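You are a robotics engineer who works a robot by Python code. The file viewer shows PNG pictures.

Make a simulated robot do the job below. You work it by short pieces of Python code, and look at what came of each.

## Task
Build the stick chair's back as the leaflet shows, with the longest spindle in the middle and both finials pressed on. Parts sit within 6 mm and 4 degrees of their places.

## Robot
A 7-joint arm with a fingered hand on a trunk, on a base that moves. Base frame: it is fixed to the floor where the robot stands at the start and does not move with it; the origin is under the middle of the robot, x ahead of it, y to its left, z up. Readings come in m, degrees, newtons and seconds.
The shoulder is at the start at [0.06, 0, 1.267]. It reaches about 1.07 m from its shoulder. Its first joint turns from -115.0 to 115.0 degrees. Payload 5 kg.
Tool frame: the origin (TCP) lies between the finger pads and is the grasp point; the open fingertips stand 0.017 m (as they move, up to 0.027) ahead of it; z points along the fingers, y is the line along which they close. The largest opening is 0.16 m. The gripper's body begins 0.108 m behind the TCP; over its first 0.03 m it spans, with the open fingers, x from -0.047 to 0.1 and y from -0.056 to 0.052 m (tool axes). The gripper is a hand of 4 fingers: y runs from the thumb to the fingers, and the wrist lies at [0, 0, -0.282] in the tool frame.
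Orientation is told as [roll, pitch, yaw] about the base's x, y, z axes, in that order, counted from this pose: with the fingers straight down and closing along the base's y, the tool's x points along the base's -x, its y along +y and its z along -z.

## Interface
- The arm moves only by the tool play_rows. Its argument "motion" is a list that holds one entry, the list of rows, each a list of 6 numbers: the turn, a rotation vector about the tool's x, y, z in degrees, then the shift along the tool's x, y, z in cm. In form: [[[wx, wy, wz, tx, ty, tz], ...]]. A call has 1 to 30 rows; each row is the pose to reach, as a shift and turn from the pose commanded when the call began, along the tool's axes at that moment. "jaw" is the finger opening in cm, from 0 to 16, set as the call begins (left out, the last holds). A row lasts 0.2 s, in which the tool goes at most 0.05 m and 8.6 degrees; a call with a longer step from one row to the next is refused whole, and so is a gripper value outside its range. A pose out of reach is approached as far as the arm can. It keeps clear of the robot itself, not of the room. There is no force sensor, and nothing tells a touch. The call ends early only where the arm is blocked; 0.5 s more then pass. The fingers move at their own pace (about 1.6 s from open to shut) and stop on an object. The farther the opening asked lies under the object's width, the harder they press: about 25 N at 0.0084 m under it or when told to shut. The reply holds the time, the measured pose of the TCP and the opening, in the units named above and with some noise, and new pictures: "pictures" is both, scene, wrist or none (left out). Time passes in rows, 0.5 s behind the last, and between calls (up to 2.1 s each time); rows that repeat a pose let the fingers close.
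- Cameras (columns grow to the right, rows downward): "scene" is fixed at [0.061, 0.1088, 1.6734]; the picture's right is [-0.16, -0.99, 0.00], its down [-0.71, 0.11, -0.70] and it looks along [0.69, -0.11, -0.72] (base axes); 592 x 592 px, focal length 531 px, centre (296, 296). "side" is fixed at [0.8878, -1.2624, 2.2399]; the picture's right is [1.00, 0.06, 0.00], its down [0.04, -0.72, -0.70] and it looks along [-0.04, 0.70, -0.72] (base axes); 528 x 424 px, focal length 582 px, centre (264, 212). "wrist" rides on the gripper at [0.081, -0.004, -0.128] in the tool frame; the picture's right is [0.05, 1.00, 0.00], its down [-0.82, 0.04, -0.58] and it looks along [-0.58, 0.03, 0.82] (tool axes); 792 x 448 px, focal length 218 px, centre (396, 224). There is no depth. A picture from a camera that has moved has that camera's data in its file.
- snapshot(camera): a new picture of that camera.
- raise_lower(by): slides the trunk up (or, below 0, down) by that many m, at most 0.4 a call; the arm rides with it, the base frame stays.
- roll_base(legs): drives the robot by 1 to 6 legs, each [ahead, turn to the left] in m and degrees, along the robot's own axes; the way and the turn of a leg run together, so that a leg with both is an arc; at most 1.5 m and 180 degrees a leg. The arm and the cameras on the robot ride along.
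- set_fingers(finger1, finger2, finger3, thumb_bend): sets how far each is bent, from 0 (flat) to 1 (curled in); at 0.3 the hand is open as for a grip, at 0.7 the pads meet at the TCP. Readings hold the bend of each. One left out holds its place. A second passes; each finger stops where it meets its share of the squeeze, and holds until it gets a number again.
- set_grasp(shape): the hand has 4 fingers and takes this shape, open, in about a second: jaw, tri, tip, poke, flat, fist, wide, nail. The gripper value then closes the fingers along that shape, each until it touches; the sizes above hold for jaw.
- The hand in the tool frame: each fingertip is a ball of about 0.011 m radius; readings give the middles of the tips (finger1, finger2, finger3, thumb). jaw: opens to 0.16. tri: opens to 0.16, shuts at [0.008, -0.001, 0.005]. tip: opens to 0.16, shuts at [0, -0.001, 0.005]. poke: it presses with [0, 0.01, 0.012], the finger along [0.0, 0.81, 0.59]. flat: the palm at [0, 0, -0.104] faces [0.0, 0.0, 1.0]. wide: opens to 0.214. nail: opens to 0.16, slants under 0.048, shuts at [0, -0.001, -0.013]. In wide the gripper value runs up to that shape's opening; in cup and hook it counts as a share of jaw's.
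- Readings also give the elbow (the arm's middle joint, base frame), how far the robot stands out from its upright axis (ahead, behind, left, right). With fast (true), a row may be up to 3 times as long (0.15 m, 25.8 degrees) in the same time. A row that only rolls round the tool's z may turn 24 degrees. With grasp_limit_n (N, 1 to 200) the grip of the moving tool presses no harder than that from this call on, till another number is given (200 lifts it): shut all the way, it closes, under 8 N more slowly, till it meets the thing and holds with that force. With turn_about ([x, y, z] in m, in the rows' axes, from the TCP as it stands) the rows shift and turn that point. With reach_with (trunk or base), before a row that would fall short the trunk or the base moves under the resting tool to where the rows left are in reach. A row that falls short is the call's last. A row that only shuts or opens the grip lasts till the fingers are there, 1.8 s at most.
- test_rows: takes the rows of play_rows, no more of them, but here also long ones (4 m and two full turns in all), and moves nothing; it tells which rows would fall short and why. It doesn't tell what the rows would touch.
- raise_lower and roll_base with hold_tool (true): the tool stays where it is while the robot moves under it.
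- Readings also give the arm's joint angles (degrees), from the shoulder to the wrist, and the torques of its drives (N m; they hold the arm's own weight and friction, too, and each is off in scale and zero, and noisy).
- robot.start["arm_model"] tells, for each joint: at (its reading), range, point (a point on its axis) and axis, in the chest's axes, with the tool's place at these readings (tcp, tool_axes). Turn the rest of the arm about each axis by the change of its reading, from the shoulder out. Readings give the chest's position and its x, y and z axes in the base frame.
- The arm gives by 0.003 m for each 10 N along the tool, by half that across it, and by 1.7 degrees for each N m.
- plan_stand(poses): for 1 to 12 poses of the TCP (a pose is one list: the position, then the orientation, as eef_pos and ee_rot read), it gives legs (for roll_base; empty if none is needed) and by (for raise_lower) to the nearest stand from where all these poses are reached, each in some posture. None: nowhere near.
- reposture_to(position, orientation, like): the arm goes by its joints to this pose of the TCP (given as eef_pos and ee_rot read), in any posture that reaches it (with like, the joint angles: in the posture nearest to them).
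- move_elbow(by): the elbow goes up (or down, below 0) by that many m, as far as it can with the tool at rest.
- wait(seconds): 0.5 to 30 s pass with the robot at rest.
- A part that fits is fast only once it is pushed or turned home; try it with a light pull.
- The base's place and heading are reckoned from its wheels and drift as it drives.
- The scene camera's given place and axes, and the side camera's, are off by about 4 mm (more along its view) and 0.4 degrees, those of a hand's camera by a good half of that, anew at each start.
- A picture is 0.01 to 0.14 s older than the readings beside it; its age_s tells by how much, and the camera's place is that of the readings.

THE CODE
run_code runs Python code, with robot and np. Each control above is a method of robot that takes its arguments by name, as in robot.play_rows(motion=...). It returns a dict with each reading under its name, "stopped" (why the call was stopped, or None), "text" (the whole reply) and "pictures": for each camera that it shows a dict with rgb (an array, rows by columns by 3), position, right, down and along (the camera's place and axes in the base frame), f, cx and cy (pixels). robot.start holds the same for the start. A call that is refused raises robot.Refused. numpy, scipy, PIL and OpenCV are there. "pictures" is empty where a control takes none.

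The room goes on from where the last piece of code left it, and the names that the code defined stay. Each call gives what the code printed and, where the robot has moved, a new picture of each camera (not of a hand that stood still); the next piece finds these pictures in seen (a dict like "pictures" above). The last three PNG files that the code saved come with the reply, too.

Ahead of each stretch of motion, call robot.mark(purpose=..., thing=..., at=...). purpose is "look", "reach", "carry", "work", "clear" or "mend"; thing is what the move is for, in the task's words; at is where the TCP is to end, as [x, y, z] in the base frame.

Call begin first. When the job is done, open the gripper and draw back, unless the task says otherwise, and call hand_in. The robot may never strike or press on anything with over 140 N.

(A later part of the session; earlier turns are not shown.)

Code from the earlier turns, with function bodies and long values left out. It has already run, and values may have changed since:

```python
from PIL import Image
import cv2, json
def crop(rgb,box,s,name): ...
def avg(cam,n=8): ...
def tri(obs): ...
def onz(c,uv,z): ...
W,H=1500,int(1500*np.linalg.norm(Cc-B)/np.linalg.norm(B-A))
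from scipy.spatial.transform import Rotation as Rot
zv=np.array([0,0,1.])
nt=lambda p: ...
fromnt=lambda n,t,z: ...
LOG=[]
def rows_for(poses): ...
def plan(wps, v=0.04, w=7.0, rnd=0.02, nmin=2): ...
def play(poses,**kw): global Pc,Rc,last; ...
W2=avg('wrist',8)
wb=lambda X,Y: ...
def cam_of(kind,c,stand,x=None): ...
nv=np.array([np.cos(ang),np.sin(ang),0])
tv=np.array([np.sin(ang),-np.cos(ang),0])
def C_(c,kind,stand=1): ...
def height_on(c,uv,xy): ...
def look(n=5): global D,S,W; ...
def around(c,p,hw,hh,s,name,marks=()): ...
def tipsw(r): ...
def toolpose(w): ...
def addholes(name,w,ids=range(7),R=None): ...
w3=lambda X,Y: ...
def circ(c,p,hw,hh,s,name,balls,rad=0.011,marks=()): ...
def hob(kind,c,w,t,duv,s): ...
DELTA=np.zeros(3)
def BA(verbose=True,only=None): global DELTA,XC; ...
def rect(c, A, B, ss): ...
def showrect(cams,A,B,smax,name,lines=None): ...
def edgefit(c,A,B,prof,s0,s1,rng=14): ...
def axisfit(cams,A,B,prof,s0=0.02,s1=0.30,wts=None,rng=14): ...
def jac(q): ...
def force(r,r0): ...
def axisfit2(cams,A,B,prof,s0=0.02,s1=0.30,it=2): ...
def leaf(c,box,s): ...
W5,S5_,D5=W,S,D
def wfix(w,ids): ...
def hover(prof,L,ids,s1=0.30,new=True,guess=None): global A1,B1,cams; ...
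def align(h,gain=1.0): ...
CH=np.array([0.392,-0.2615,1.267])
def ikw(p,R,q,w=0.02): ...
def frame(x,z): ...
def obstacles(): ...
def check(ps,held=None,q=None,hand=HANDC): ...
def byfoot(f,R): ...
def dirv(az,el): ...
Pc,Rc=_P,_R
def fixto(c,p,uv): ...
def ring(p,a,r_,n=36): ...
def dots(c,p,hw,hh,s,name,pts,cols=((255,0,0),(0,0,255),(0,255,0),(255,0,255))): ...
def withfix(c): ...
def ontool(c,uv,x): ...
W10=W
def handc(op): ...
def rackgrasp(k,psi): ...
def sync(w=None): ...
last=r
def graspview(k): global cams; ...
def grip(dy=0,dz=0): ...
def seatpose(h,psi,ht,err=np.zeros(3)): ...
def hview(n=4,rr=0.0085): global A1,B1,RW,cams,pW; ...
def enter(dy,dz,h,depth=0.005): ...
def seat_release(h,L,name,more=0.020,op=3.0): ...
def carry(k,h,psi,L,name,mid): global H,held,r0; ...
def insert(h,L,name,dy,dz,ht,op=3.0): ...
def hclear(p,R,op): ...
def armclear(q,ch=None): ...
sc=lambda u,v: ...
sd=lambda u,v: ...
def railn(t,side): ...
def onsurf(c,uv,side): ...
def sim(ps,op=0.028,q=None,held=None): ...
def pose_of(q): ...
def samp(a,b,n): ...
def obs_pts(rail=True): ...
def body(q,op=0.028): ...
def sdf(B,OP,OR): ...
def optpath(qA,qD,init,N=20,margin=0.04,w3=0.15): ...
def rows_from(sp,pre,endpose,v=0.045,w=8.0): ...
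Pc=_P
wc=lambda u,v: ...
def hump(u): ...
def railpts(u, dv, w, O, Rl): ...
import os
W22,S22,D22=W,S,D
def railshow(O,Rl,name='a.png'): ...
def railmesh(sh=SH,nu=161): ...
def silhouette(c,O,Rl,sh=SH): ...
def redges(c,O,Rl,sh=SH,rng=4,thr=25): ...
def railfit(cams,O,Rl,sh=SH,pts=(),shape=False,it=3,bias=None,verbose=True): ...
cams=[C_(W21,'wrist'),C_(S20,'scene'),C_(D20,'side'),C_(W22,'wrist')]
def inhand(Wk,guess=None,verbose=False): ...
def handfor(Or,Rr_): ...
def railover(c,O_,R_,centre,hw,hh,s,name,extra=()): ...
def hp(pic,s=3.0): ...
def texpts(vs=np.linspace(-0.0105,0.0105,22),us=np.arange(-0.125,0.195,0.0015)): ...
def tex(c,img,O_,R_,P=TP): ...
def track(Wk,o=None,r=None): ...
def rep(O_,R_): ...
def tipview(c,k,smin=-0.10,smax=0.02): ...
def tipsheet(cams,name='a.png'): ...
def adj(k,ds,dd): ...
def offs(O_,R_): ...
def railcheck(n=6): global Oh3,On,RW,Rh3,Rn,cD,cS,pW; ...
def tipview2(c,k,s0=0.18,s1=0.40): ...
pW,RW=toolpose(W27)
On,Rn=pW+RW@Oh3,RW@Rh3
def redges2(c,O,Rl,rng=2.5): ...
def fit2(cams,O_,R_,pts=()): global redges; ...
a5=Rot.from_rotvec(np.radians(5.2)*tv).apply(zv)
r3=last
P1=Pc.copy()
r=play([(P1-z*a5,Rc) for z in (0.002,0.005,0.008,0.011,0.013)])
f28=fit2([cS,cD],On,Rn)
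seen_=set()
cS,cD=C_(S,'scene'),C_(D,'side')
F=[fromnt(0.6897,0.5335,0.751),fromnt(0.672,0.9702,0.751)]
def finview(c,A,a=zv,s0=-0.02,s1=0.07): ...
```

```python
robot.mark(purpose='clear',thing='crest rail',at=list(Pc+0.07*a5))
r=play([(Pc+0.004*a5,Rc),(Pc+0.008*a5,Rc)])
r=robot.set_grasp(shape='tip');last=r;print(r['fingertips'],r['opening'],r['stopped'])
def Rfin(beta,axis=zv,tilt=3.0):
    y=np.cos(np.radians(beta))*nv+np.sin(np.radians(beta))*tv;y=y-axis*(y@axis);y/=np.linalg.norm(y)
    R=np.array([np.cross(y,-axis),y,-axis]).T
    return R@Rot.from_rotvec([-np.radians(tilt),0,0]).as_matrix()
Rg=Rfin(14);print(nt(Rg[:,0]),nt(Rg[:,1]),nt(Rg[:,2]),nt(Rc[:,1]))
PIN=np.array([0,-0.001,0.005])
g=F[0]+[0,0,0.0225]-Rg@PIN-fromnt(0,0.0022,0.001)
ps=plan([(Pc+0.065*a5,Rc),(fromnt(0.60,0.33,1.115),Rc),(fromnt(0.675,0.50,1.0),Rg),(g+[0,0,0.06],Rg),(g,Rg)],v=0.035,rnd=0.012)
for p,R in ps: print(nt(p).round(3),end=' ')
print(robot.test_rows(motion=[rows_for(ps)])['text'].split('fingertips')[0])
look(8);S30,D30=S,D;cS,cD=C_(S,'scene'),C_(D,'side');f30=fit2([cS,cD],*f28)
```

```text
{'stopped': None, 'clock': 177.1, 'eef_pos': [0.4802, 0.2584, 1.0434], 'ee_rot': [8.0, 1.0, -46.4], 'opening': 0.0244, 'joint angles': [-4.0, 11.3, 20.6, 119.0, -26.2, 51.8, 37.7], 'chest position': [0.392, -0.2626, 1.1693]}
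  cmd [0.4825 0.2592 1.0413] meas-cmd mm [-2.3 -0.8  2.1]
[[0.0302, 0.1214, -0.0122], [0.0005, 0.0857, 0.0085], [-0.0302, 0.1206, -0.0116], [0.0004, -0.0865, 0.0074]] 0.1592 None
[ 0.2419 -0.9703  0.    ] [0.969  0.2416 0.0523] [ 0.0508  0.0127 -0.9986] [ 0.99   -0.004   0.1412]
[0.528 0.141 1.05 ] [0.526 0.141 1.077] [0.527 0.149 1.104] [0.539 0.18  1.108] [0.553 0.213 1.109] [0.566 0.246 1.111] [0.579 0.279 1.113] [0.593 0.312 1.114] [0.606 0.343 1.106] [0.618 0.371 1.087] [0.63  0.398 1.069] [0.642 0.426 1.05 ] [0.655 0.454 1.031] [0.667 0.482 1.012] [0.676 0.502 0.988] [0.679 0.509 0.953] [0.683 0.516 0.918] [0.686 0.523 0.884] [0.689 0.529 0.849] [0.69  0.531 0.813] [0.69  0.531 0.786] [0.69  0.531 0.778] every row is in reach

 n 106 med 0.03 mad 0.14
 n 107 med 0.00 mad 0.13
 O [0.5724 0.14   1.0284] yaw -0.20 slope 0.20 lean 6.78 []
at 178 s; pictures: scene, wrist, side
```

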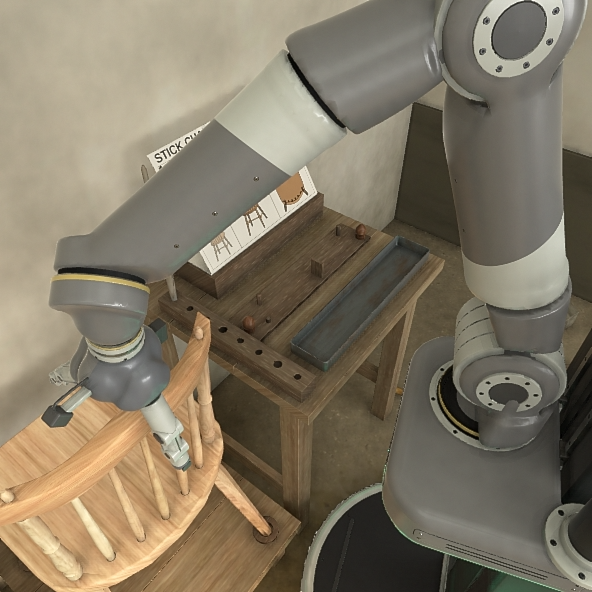

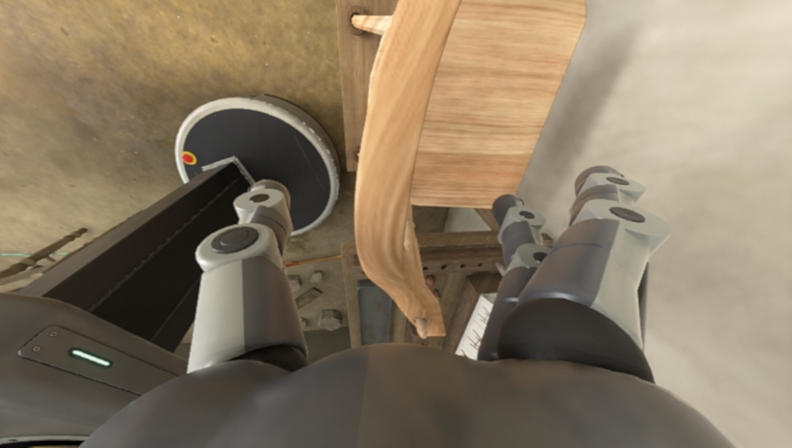

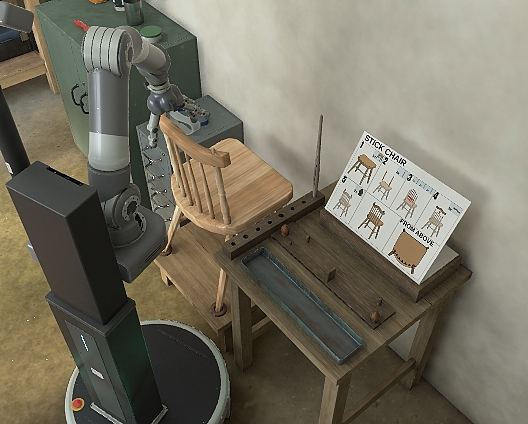

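```python
robot.mark(purpose='reach',thing='finial',at=list(g))
r=play(ps,jaw=4.2);CH[2]=last['chest position'][2];print(r['fingertips'])
PRO=np.array([(0,12.3),(6,12.5),(10,10),(14,12),(18,13.7),(22,14.2),(26,13.8),(30,12.3),(35,9.5),(40,6),(44,2.5),(45,0.5)])/1000
def finrings(A,a): return np.concatenate([ring(A+s*a,a,r_) for s,r_ in PRO[[0,5,7,9,11]]])
def fview(A,a=zv,n=6,extra=None):
    global cams,pW,RW
    look(n);cams=[C_(W,'wrist'),C_(S,'scene'),C_(D,'side')];pW,RW=toolpose(W)
    T=[pW+RW@(np.array(t)+DELTA) for t in last['fingertips']]
    print('centre in hand',(1000*(RW.T@(A+0.022*a-pW)-DELTA)).round(1))
    for c,hw,s,nm in zip(cams,(62,30,18),(9,18,30),('a.png','b.png','c.png')):
        balls=np.concatenate([ring(T[i],(T[i]-c['position'])/np.linalg.norm(T[i]-c['position']),0.011) for i in (1,3)])
        dots(c,A+0.015*a,hw,hw,s,nm,[finrings(A,a),balls]+([] if extra is None else [extra]))
fview(F[0])
```

```text
{'stopped': None, 'clock': 182.9, 'eef_pos': [0.8638, 0.0824, 0.777], 'ee_rot': [2.9, -0.2, -60.7], 'opening': 0.0418, 'joint angles': [27.7, 48.2, -1.5, 106.5, -4.8, 25.9, -3.6], 'chest position': [0.3923, -0.2626, 1.1695]}
  cmd [0.8671 0.0852 0.7775] meas-cmd mm [-3.3 -2.8 -0.5]
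[[0.0302, 0.1214, -0.0122], [-0.0001, 0.0308, 0.0059], [-0.0306, 0.1244, -0.0155], [-0.0002, -0.0347, 0.0038]]
centre in hand [-0.4  2.4  5.7]
a.png [334 139] 9
b.png [219 295] 18
c.png [266 212] 30
at 183 s; pictures: scene, wrist, side, a.png, b.png, c.png
```

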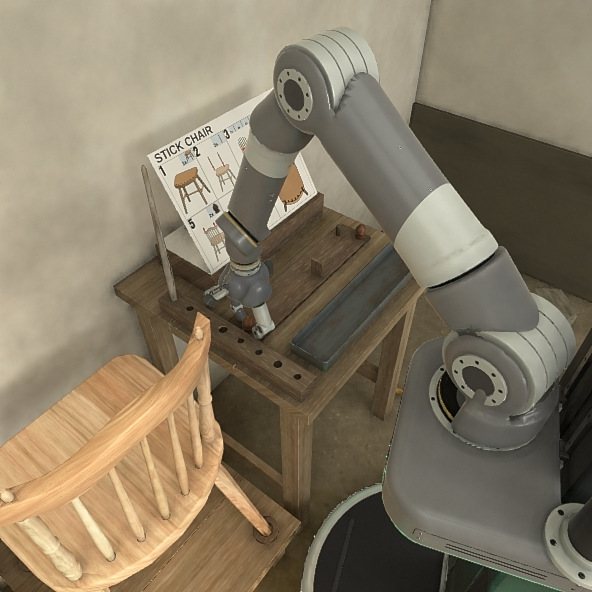

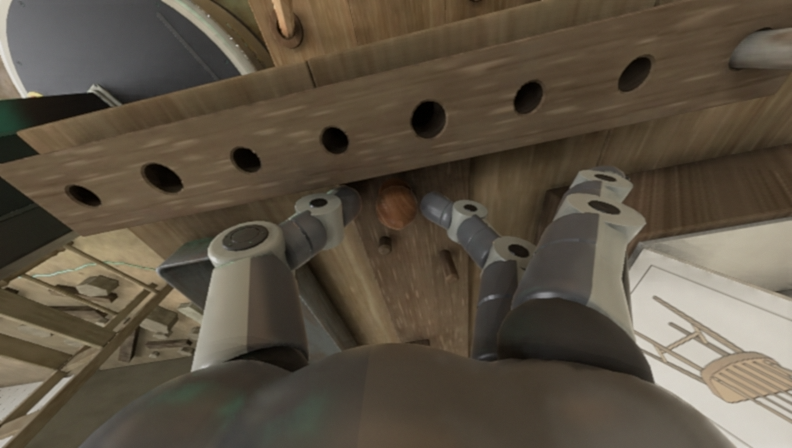

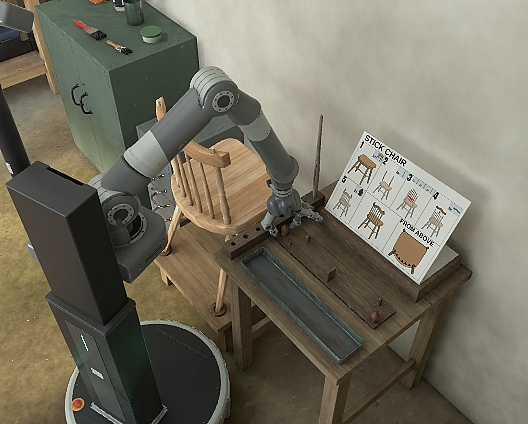

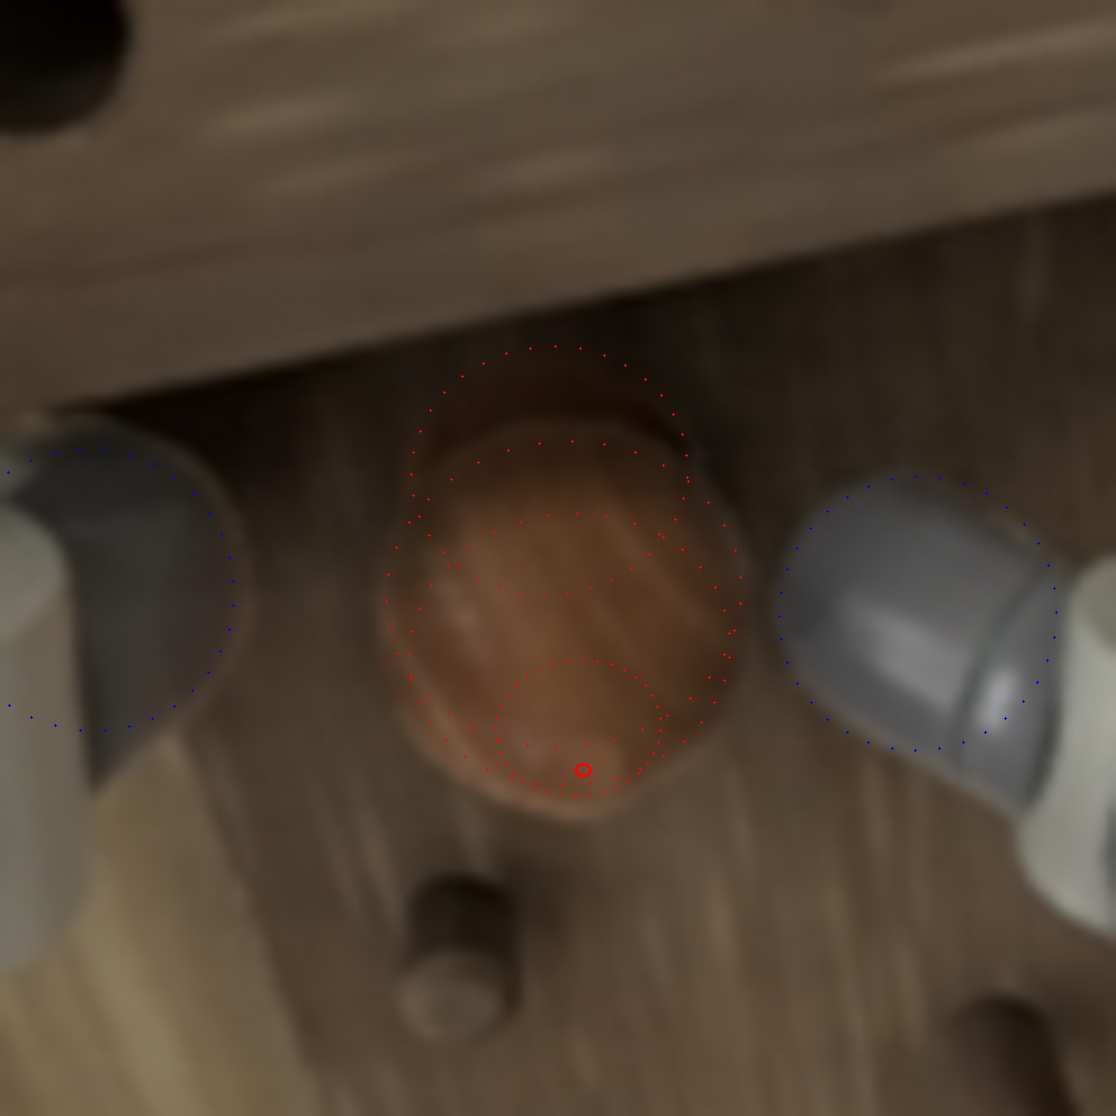

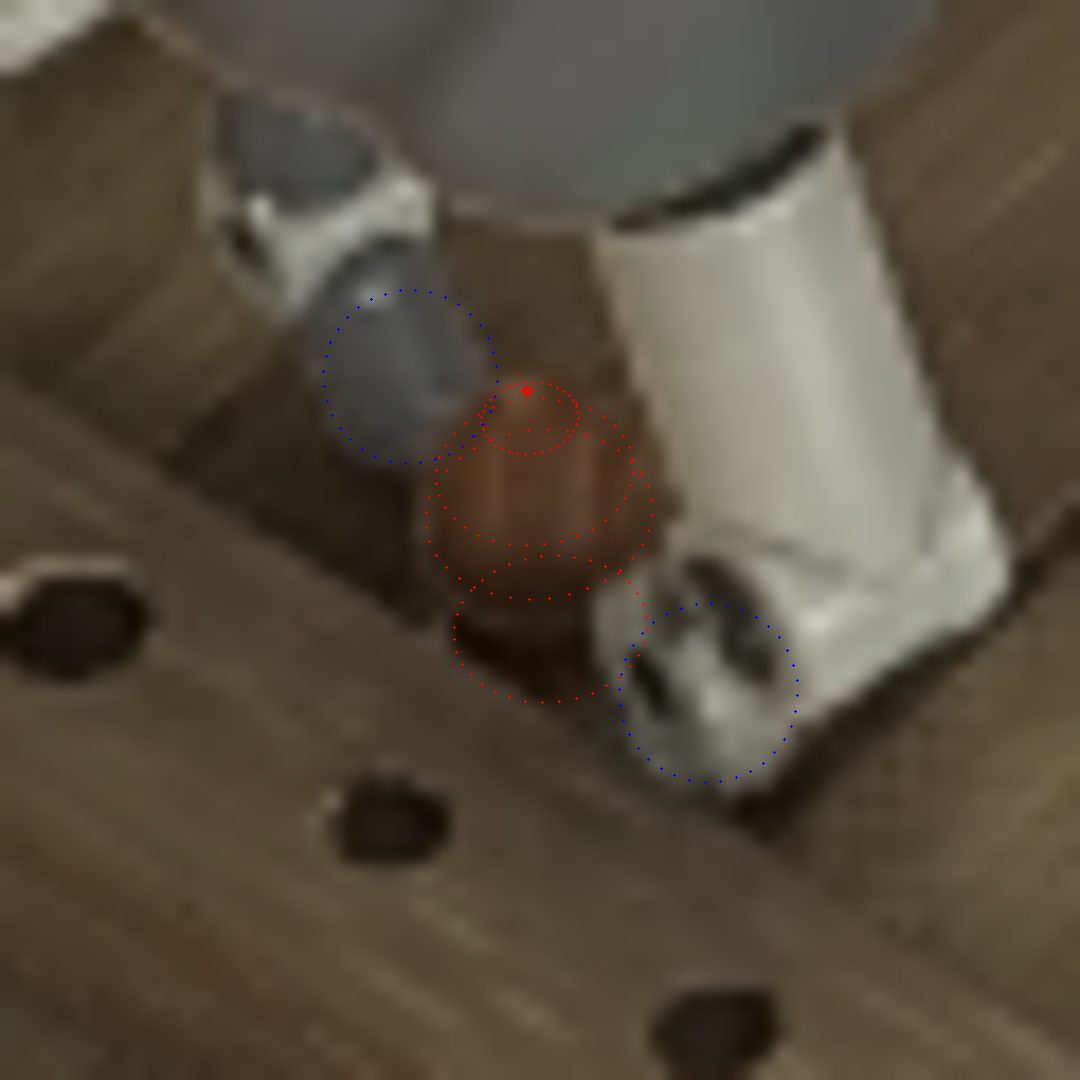

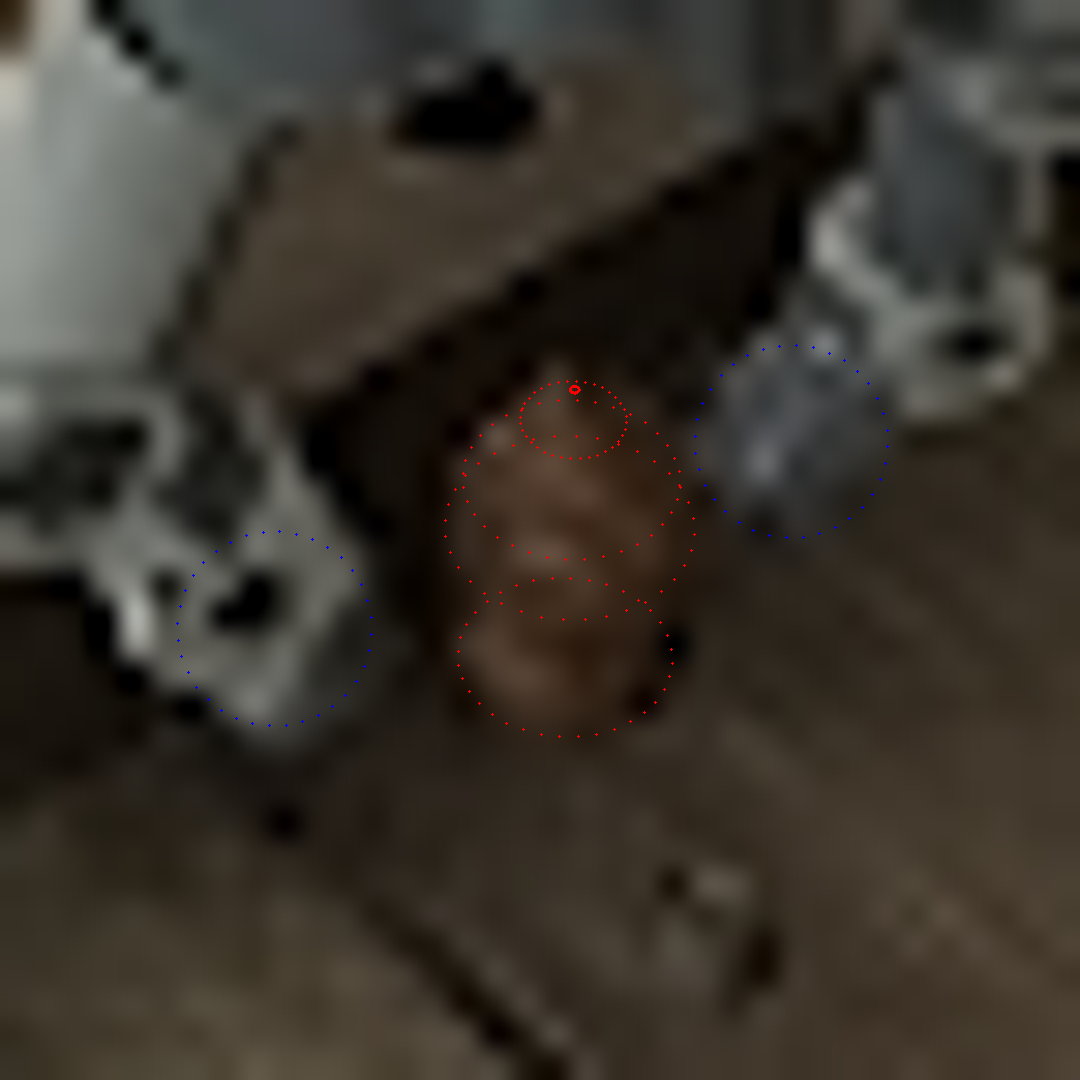

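```python
W31=W
r=play([(Pc+0.0033*Rc[:,1]-0.0005*Rc[:,0],Rc)])
r=play([(Pc,Rc)],jaw=0);print(r['fingertips']);rf0=r
assert 0.02<r['opening']<0.032
W32=avg('wrist',4)
robot.mark(purpose='carry',thing='finial',at=list(fromnt(0.571,0.306,1.055)))
r=play([(Pc+[0,0,z],Rc) for z in (0.003,0.010,0.022,0.038,0.05)]);print(r['fingertips'],force(r,rf0))
fview(F[0]+[0,0,0.05]);W33=W
im=np.hstack([w['rgb'][160:250,340:450] for w in (W31,W32,W33)]);Image.fromarray(np.clip(im*1.5,0,255).astype(np.uint8)).resize((1650,450),Image.BICUBIC).save('a.png')
```

```text
{'stopped': None, 'clock': 183.5, 'eef_pos': [0.8676, 0.0856, 0.7763], 'ee_rot': [2.9, -0.2, -60.7], 'opening': 0.0418, 'joint angles': [27.8, 48.6, -1.5, 105.8, -5.0, 26.3, -3.8], 'chest position': [0.3923, -0.2626, 1.1695]}
  cmd [0.8702 0.0864 0.7777] meas-cmd mm [-2.6 -0.8 -1.4]
{'stopped': None, 'clock': 185.0, 'eef_pos': [0.8677, 0.0856, 0.7763], 'ee_rot': [3.0, -0.3, -60.7], 'opening': 0.026, 'joint angles': [27.8, 48.6, -1.5, 105.8, -5.0, 26.2, -3.8], 'chest position': [0.3923, -0.2626, 1.1695]}
  cmd [0.8702 0.0864 0.7777] meas-cmd mm [-2.5 -0.8 -1.4]
[[0.0297, 0.1132, -0.0054], [0.0001, 0.0197, 0.0056], [-0.0303, 0.1136, -0.0065], [-0.0002, -0.0252, 0.0024]]
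{'stopped': None, 'clock': 186.5, 'eef_pos': [0.8689, 0.0868, 0.8287], 'ee_rot': [3.0, -0.3, -60.7], 'opening': 0.026, 'joint angles': [27.4, 42.4, -1.9, 107.2, -6.3, 31.8, -5.3], 'chest position': [0.3923, -0.2626, 1.1695]}
  cmd [0.8702 0.0864 0.8277] meas-cmd mm [-1.3  0.4  1. ]
[[0.0305, 0.0945, 0.0047], [0.0001, 0.0197, 0.0056], [-0.0294, 0.0946, 0.0044], [-0.0002, -0.0252, 0.0024]] (array([-2.5, -0. ,  3.6]), array([-0.2,  0.1, -0.1, -0.3, -0.1,  0.6, -0.1]))
centre in hand [ 0.1 -1.8  6.1]
a.png [328 138] 9
b.png [217 280] 18
c.png [267 202] 30
at 187 s; pictures: scene, wrist, side, b.png, c.png, a.png
```

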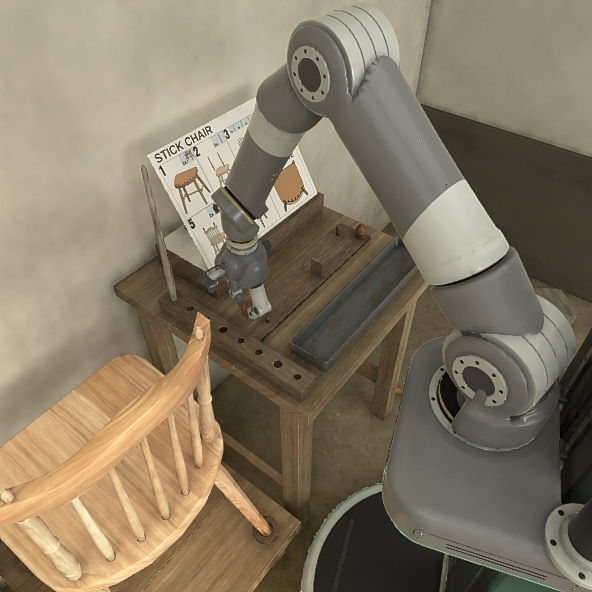

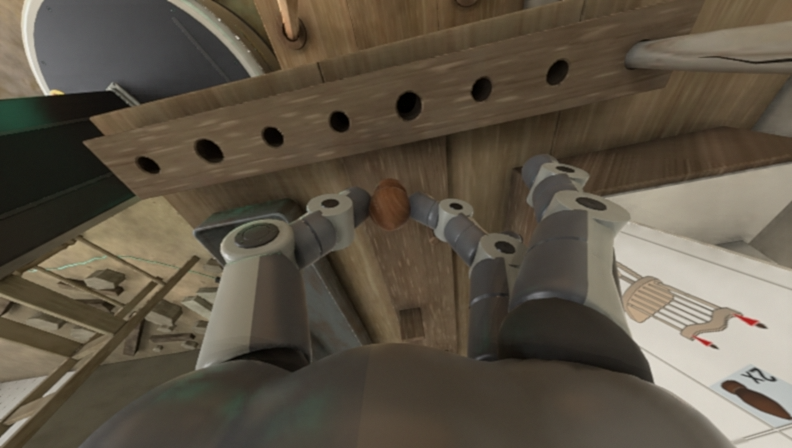

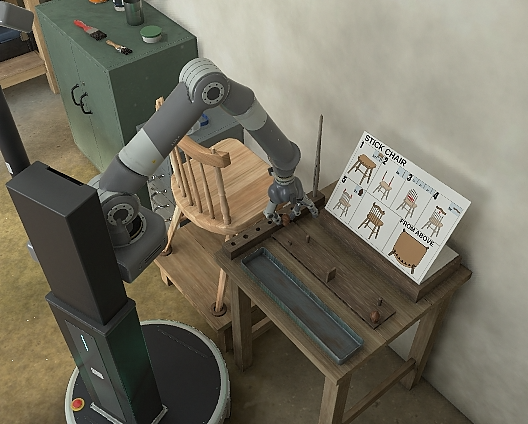

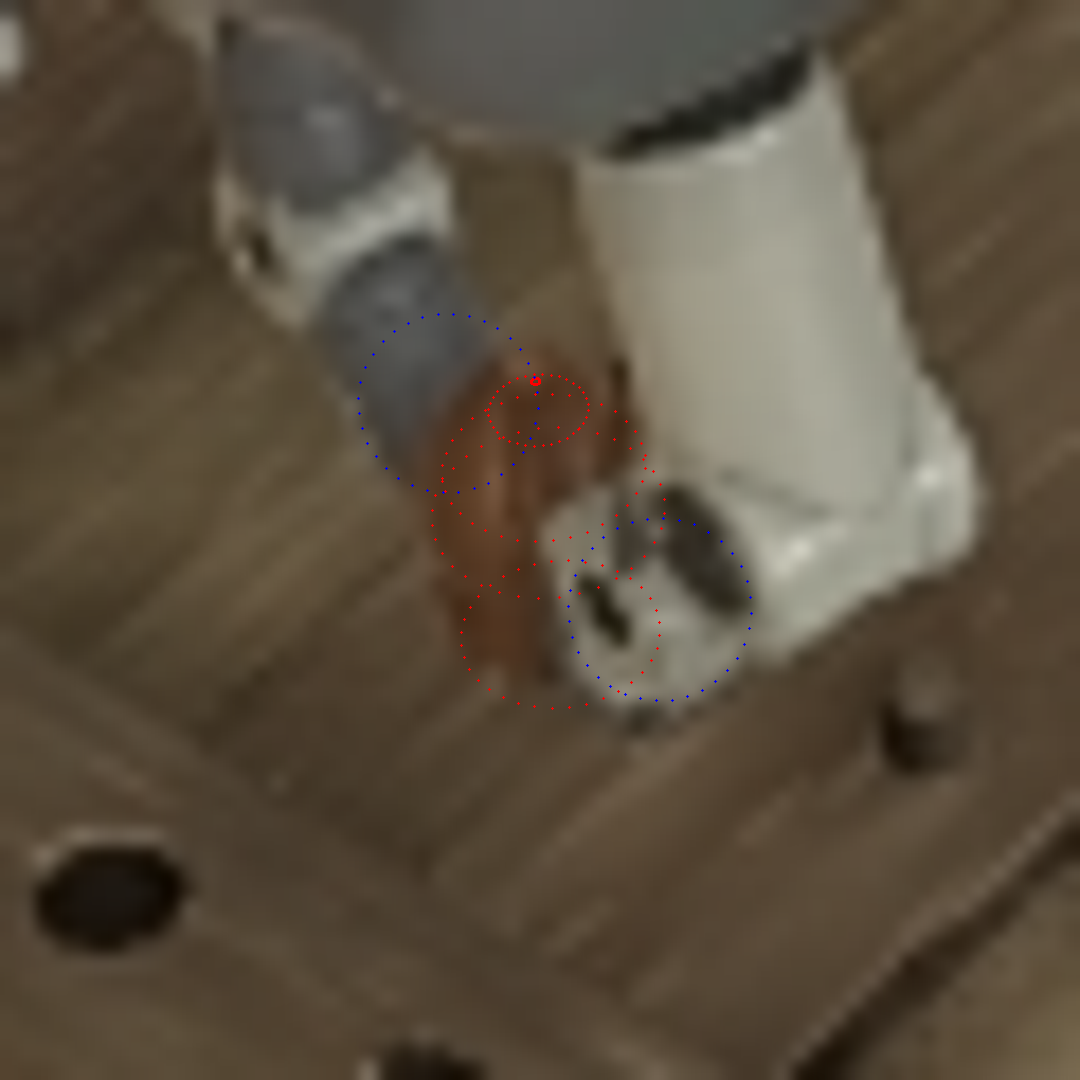

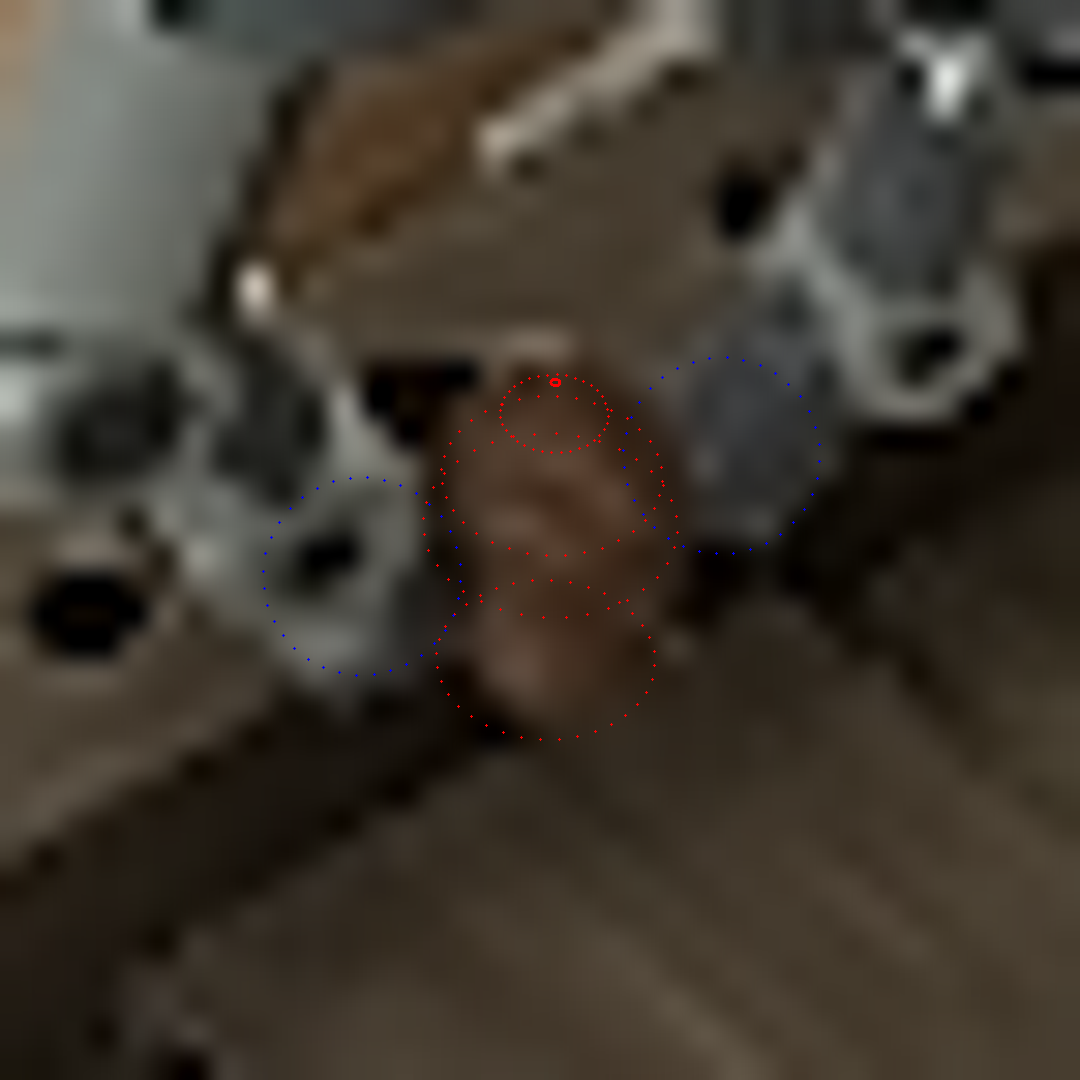

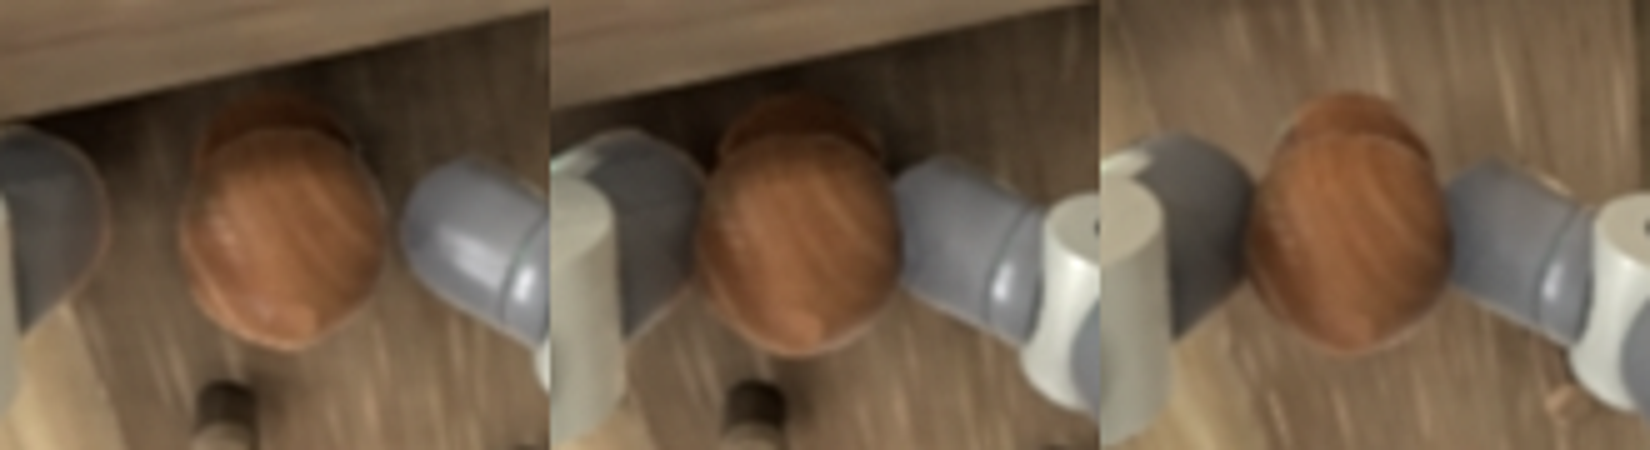

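```python
look(10);S33,D33=S,D;cS,cD=C_(S,'scene'),C_(D,'side');f33=fit2([cS,cD],*f30)
crop(S['rgb'],(180,305,225,350),16,'t1.png');crop(D['rgb'],(200,135,245,180),16,'t2.png');crop(S['rgb'],(0,475,45,520),16,'t3.png');crop(D['rgb'],(140,85,185,130),16,'t4.png')
ims=[np.array(Image.open(f't{i}.png')) for i in (1,2,3,4)];Image.fromarray(np.vstack([np.hstack(ims[:2]),np.hstack(ims[2:])])).save('a.png')
for i in (1,2,3,4): os.remove(f't{i}.png')
Image.fromarray(np.vstack([np.hstack([tipview2(c,f'H{i}') for i in range(7)]) for c in (cS,cD)])).save('b.png')
```

```text
n 133 med 0.09 mad 0.19
 n 60 med -0.02 mad 0.12
 O [0.5721 0.14   1.0287] yaw -0.22 slope 0.28 lean 7.03 []
at 187 s; pictures: a.png, b.png
```

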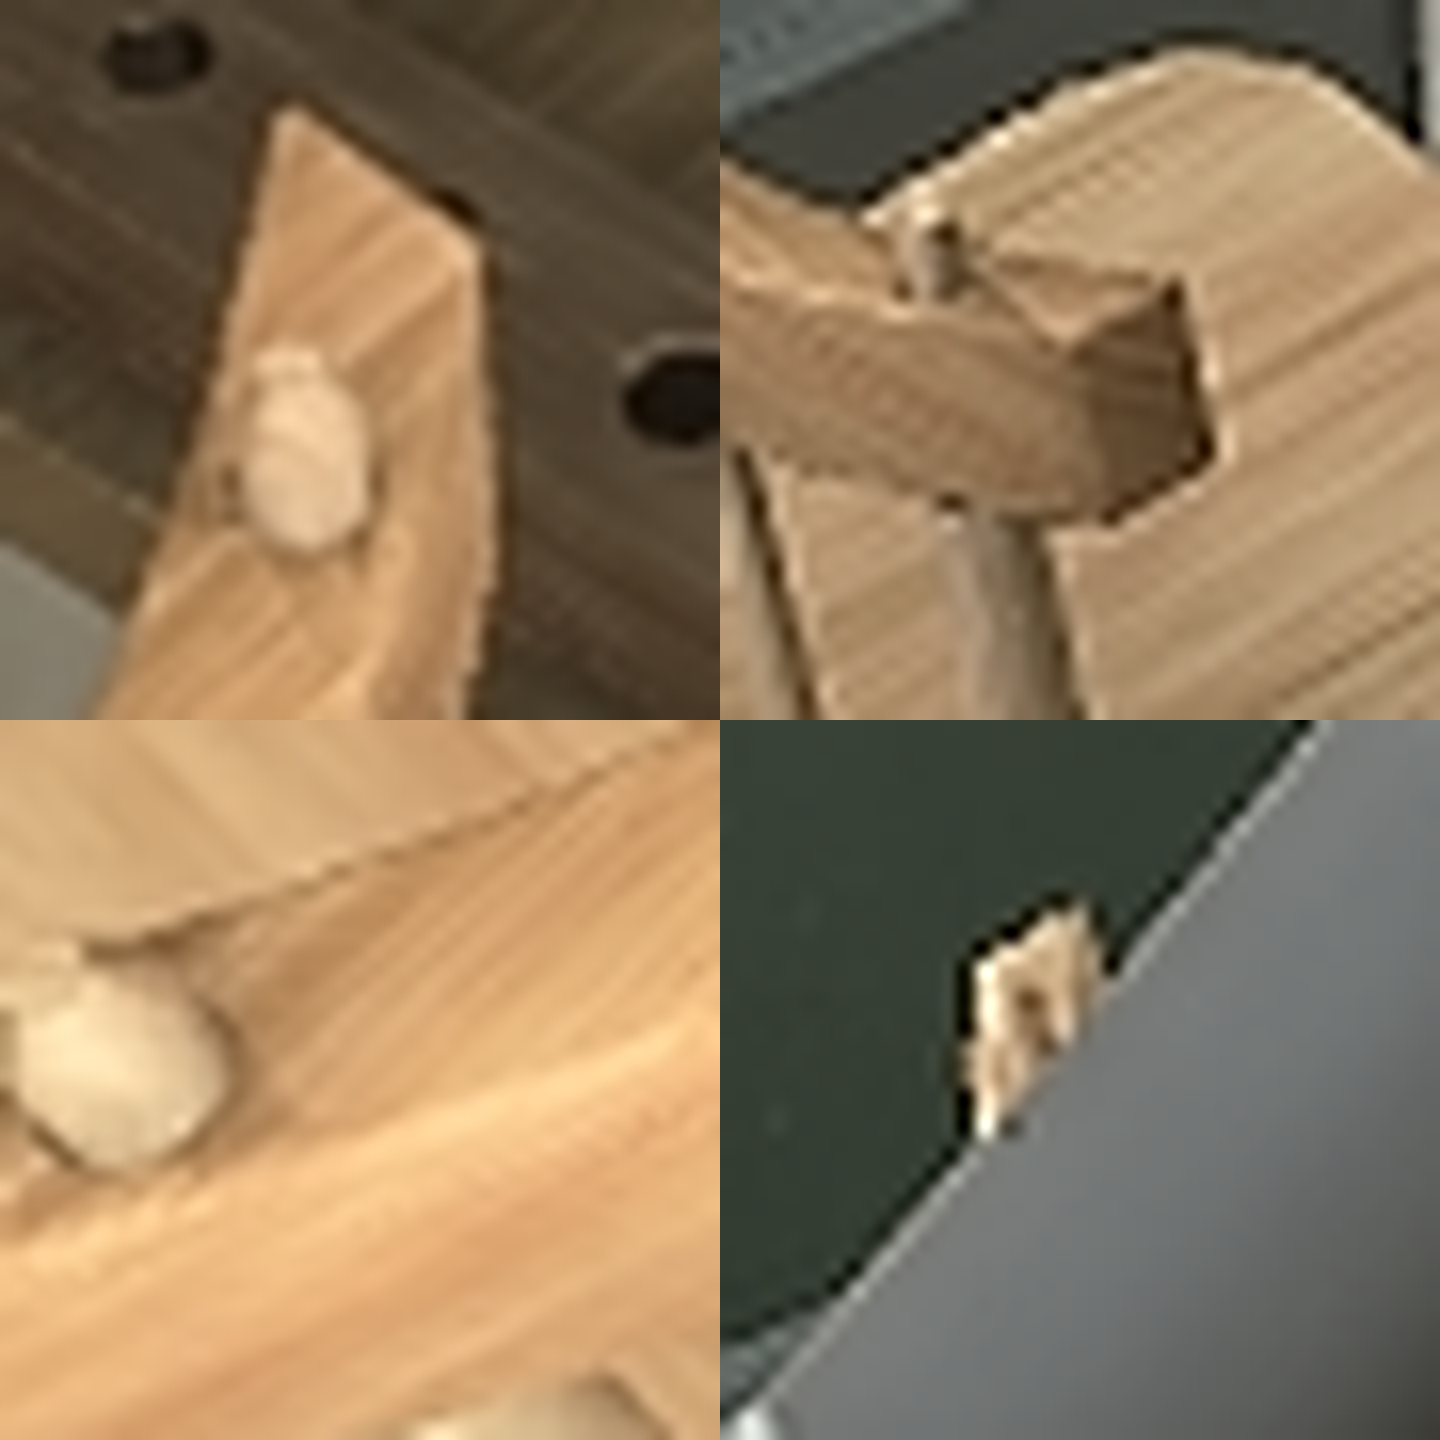

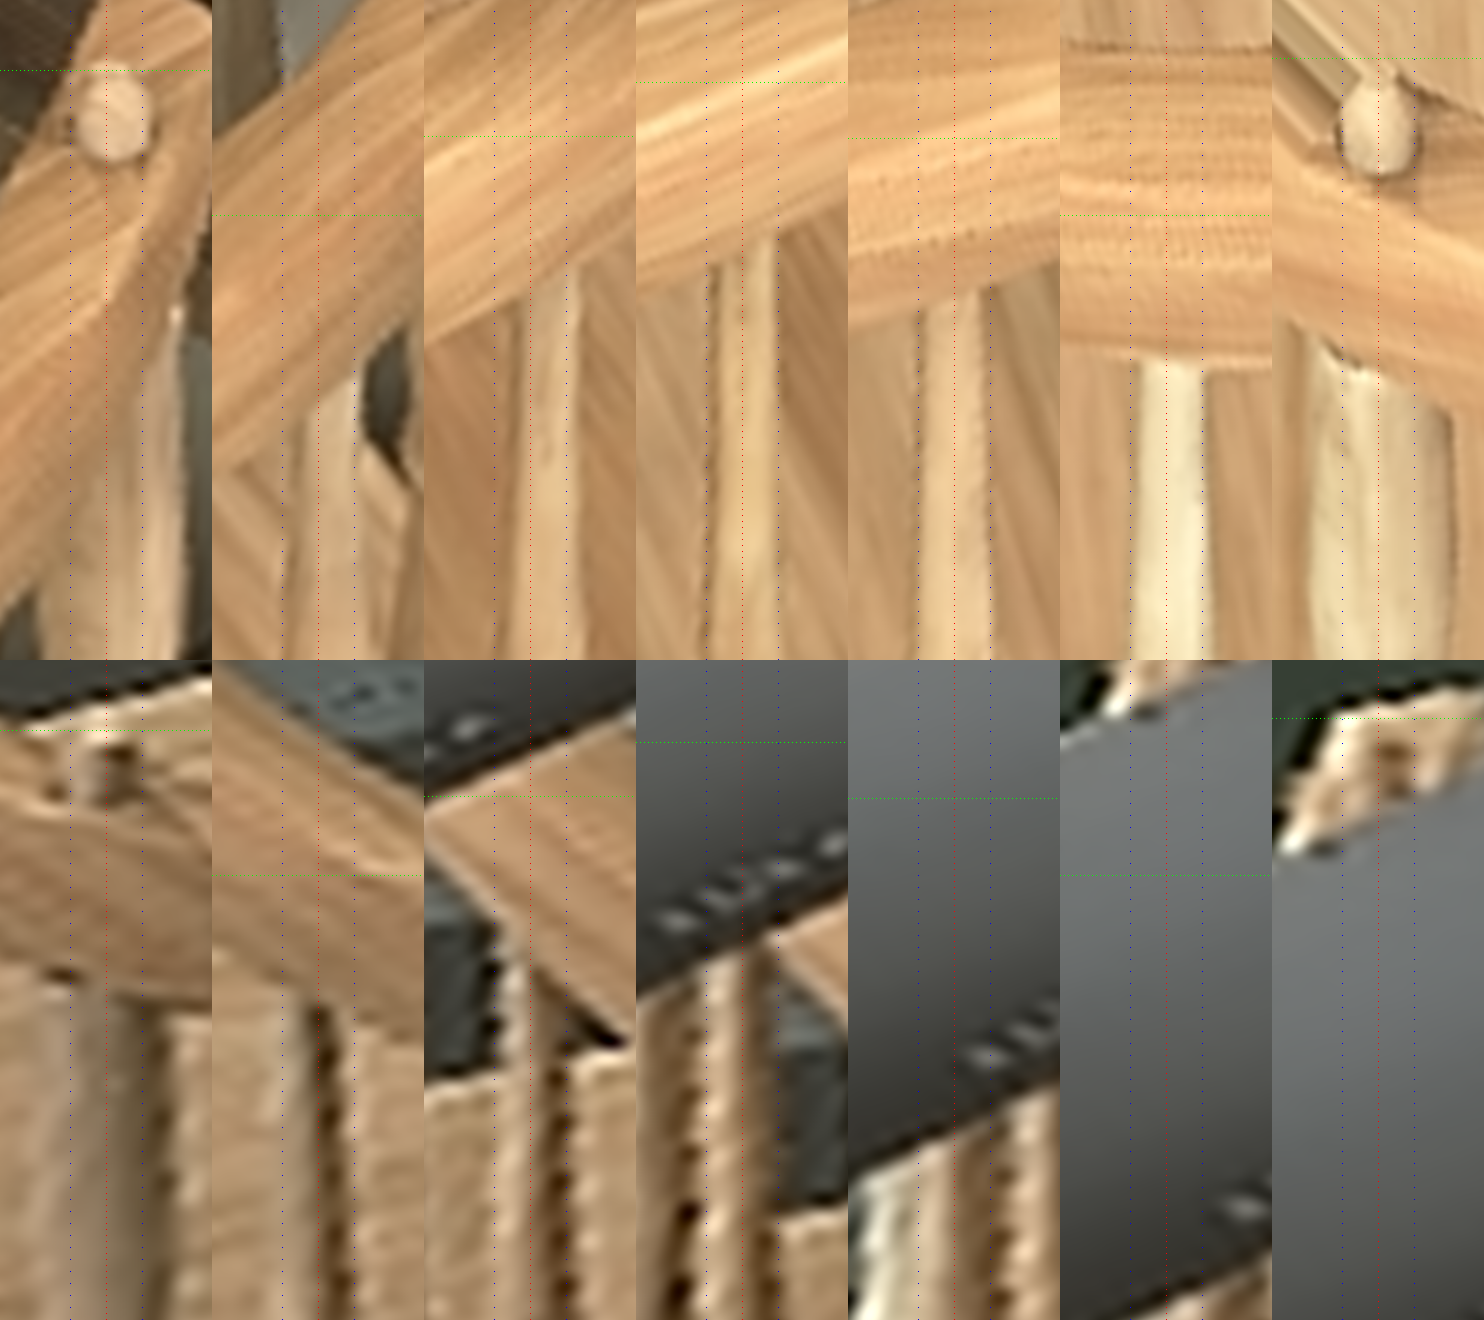

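```python
TP0=fromnt(0.5705,0.3071,1.049);aP=Rot.from_rotvec(np.radians(5.9)*tv).apply(zv)
p,R=toolpose(W32);Fh=R.T@(F[0]+[0,0,0.0005]-p);Ah=R.T@zv;print((1000*(Fh-DELTA)).round(1),Ah)
Fh=DELTA+np.array([0,-0.0025,0.004])-0.022*Ah;print((1000*(Fh-DELTA)).round(1))
RH=Rfin(14,aP);pH=TP0+0.012*aP-RH@Fh-fromnt(-0.002,0.001,0.0)
ps=plan([(fromnt(0.675,0.51,1.0),Rc),(fromnt(0.61,0.40,1.105),RH),(pH+0.016*aP,RH),(pH,RH)],v=0.035,rnd=0.014)
for p,R in ps: print(nt(p).round(3),end=' ')
t=robot.test_rows(motion=[rows_for(ps)])['text'];print(t.split('fingertips')[0]);assert t.startswith('every')
r0=play(ps);CH[2]=last['chest position'][2];print(r0['fingertips'])
def tenon(T,a): return np.concatenate([ring(T,a,0.003),ring(T-0.008*a,a,0.006),ring(T-0.021*a,a,0.0066)])
def hoverview(T,a=aP):
    global Fb,Fa
    w=avg('wrist',1);p,R=toolpose(w);Fb=p+R@Fh;Fa=R@Ah;d=Fb-T;print('base - tip (n,t) mm',(1000*nt(d-a*(d@a))).round(1),'h',round(1000*d@a,1),'axis',np.degrees(nt(Fa)[:2]).round(1))
    fview(Fb,Fa,extra=tenon(T,a))
hoverview(TP0)
```

```text
[ 1.3 -1.7 27. ] [-0.0047  0.0513 -0.9987]
[ 0.1 -3.6 26. ]
[0.693 0.532 0.836] [0.69  0.528 0.862] [0.686 0.524 0.897] [0.682 0.519 0.932] [0.679 0.514 0.967] [0.673 0.506 0.999] [0.661 0.486 1.023] [0.647 0.462 1.046] [0.633 0.439 1.068] [0.619 0.415 1.09 ] [0.605 0.389 1.104] [0.592 0.357 1.104] [0.578 0.325 1.102] [0.573 0.309 1.092] [0.572 0.306 1.086] every row is in reach

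{'stopped': None, 'clock': 189.9, 'eef_pos': [0.6258, 0.1696, 1.0848], 'ee_rot': [8.6, 1.3, -60.7], 'opening': 0.026, 'joint angles': [5.6, 1.0, 7.1, 123.7, -20.1, 55.5, 23.4], 'chest position': [0.3922, -0.2624, 1.1695]}
  cmd [0.627  0.1684 1.0861] meas-cmd mm [-1.2  1.2 -1.3]
[[0.0303, 0.0943, 0.004], [0.0001, 0.0197, 0.0056], [-0.0294, 0.0946, 0.0044], [-0.0002, -0.0252, 0.0024]]
base - tip (n,t) mm [1.7 0.2 0.2] h 11.7 axis [-5.8  0.1]
centre in hand [ 0.  -2.5  4. ]
a.png [327 139] 9
b.png [166 286] 18
c.png [194 123] 30
at 190 s; pictures: scene, wrist, side, a.png, b.png, c.png
```

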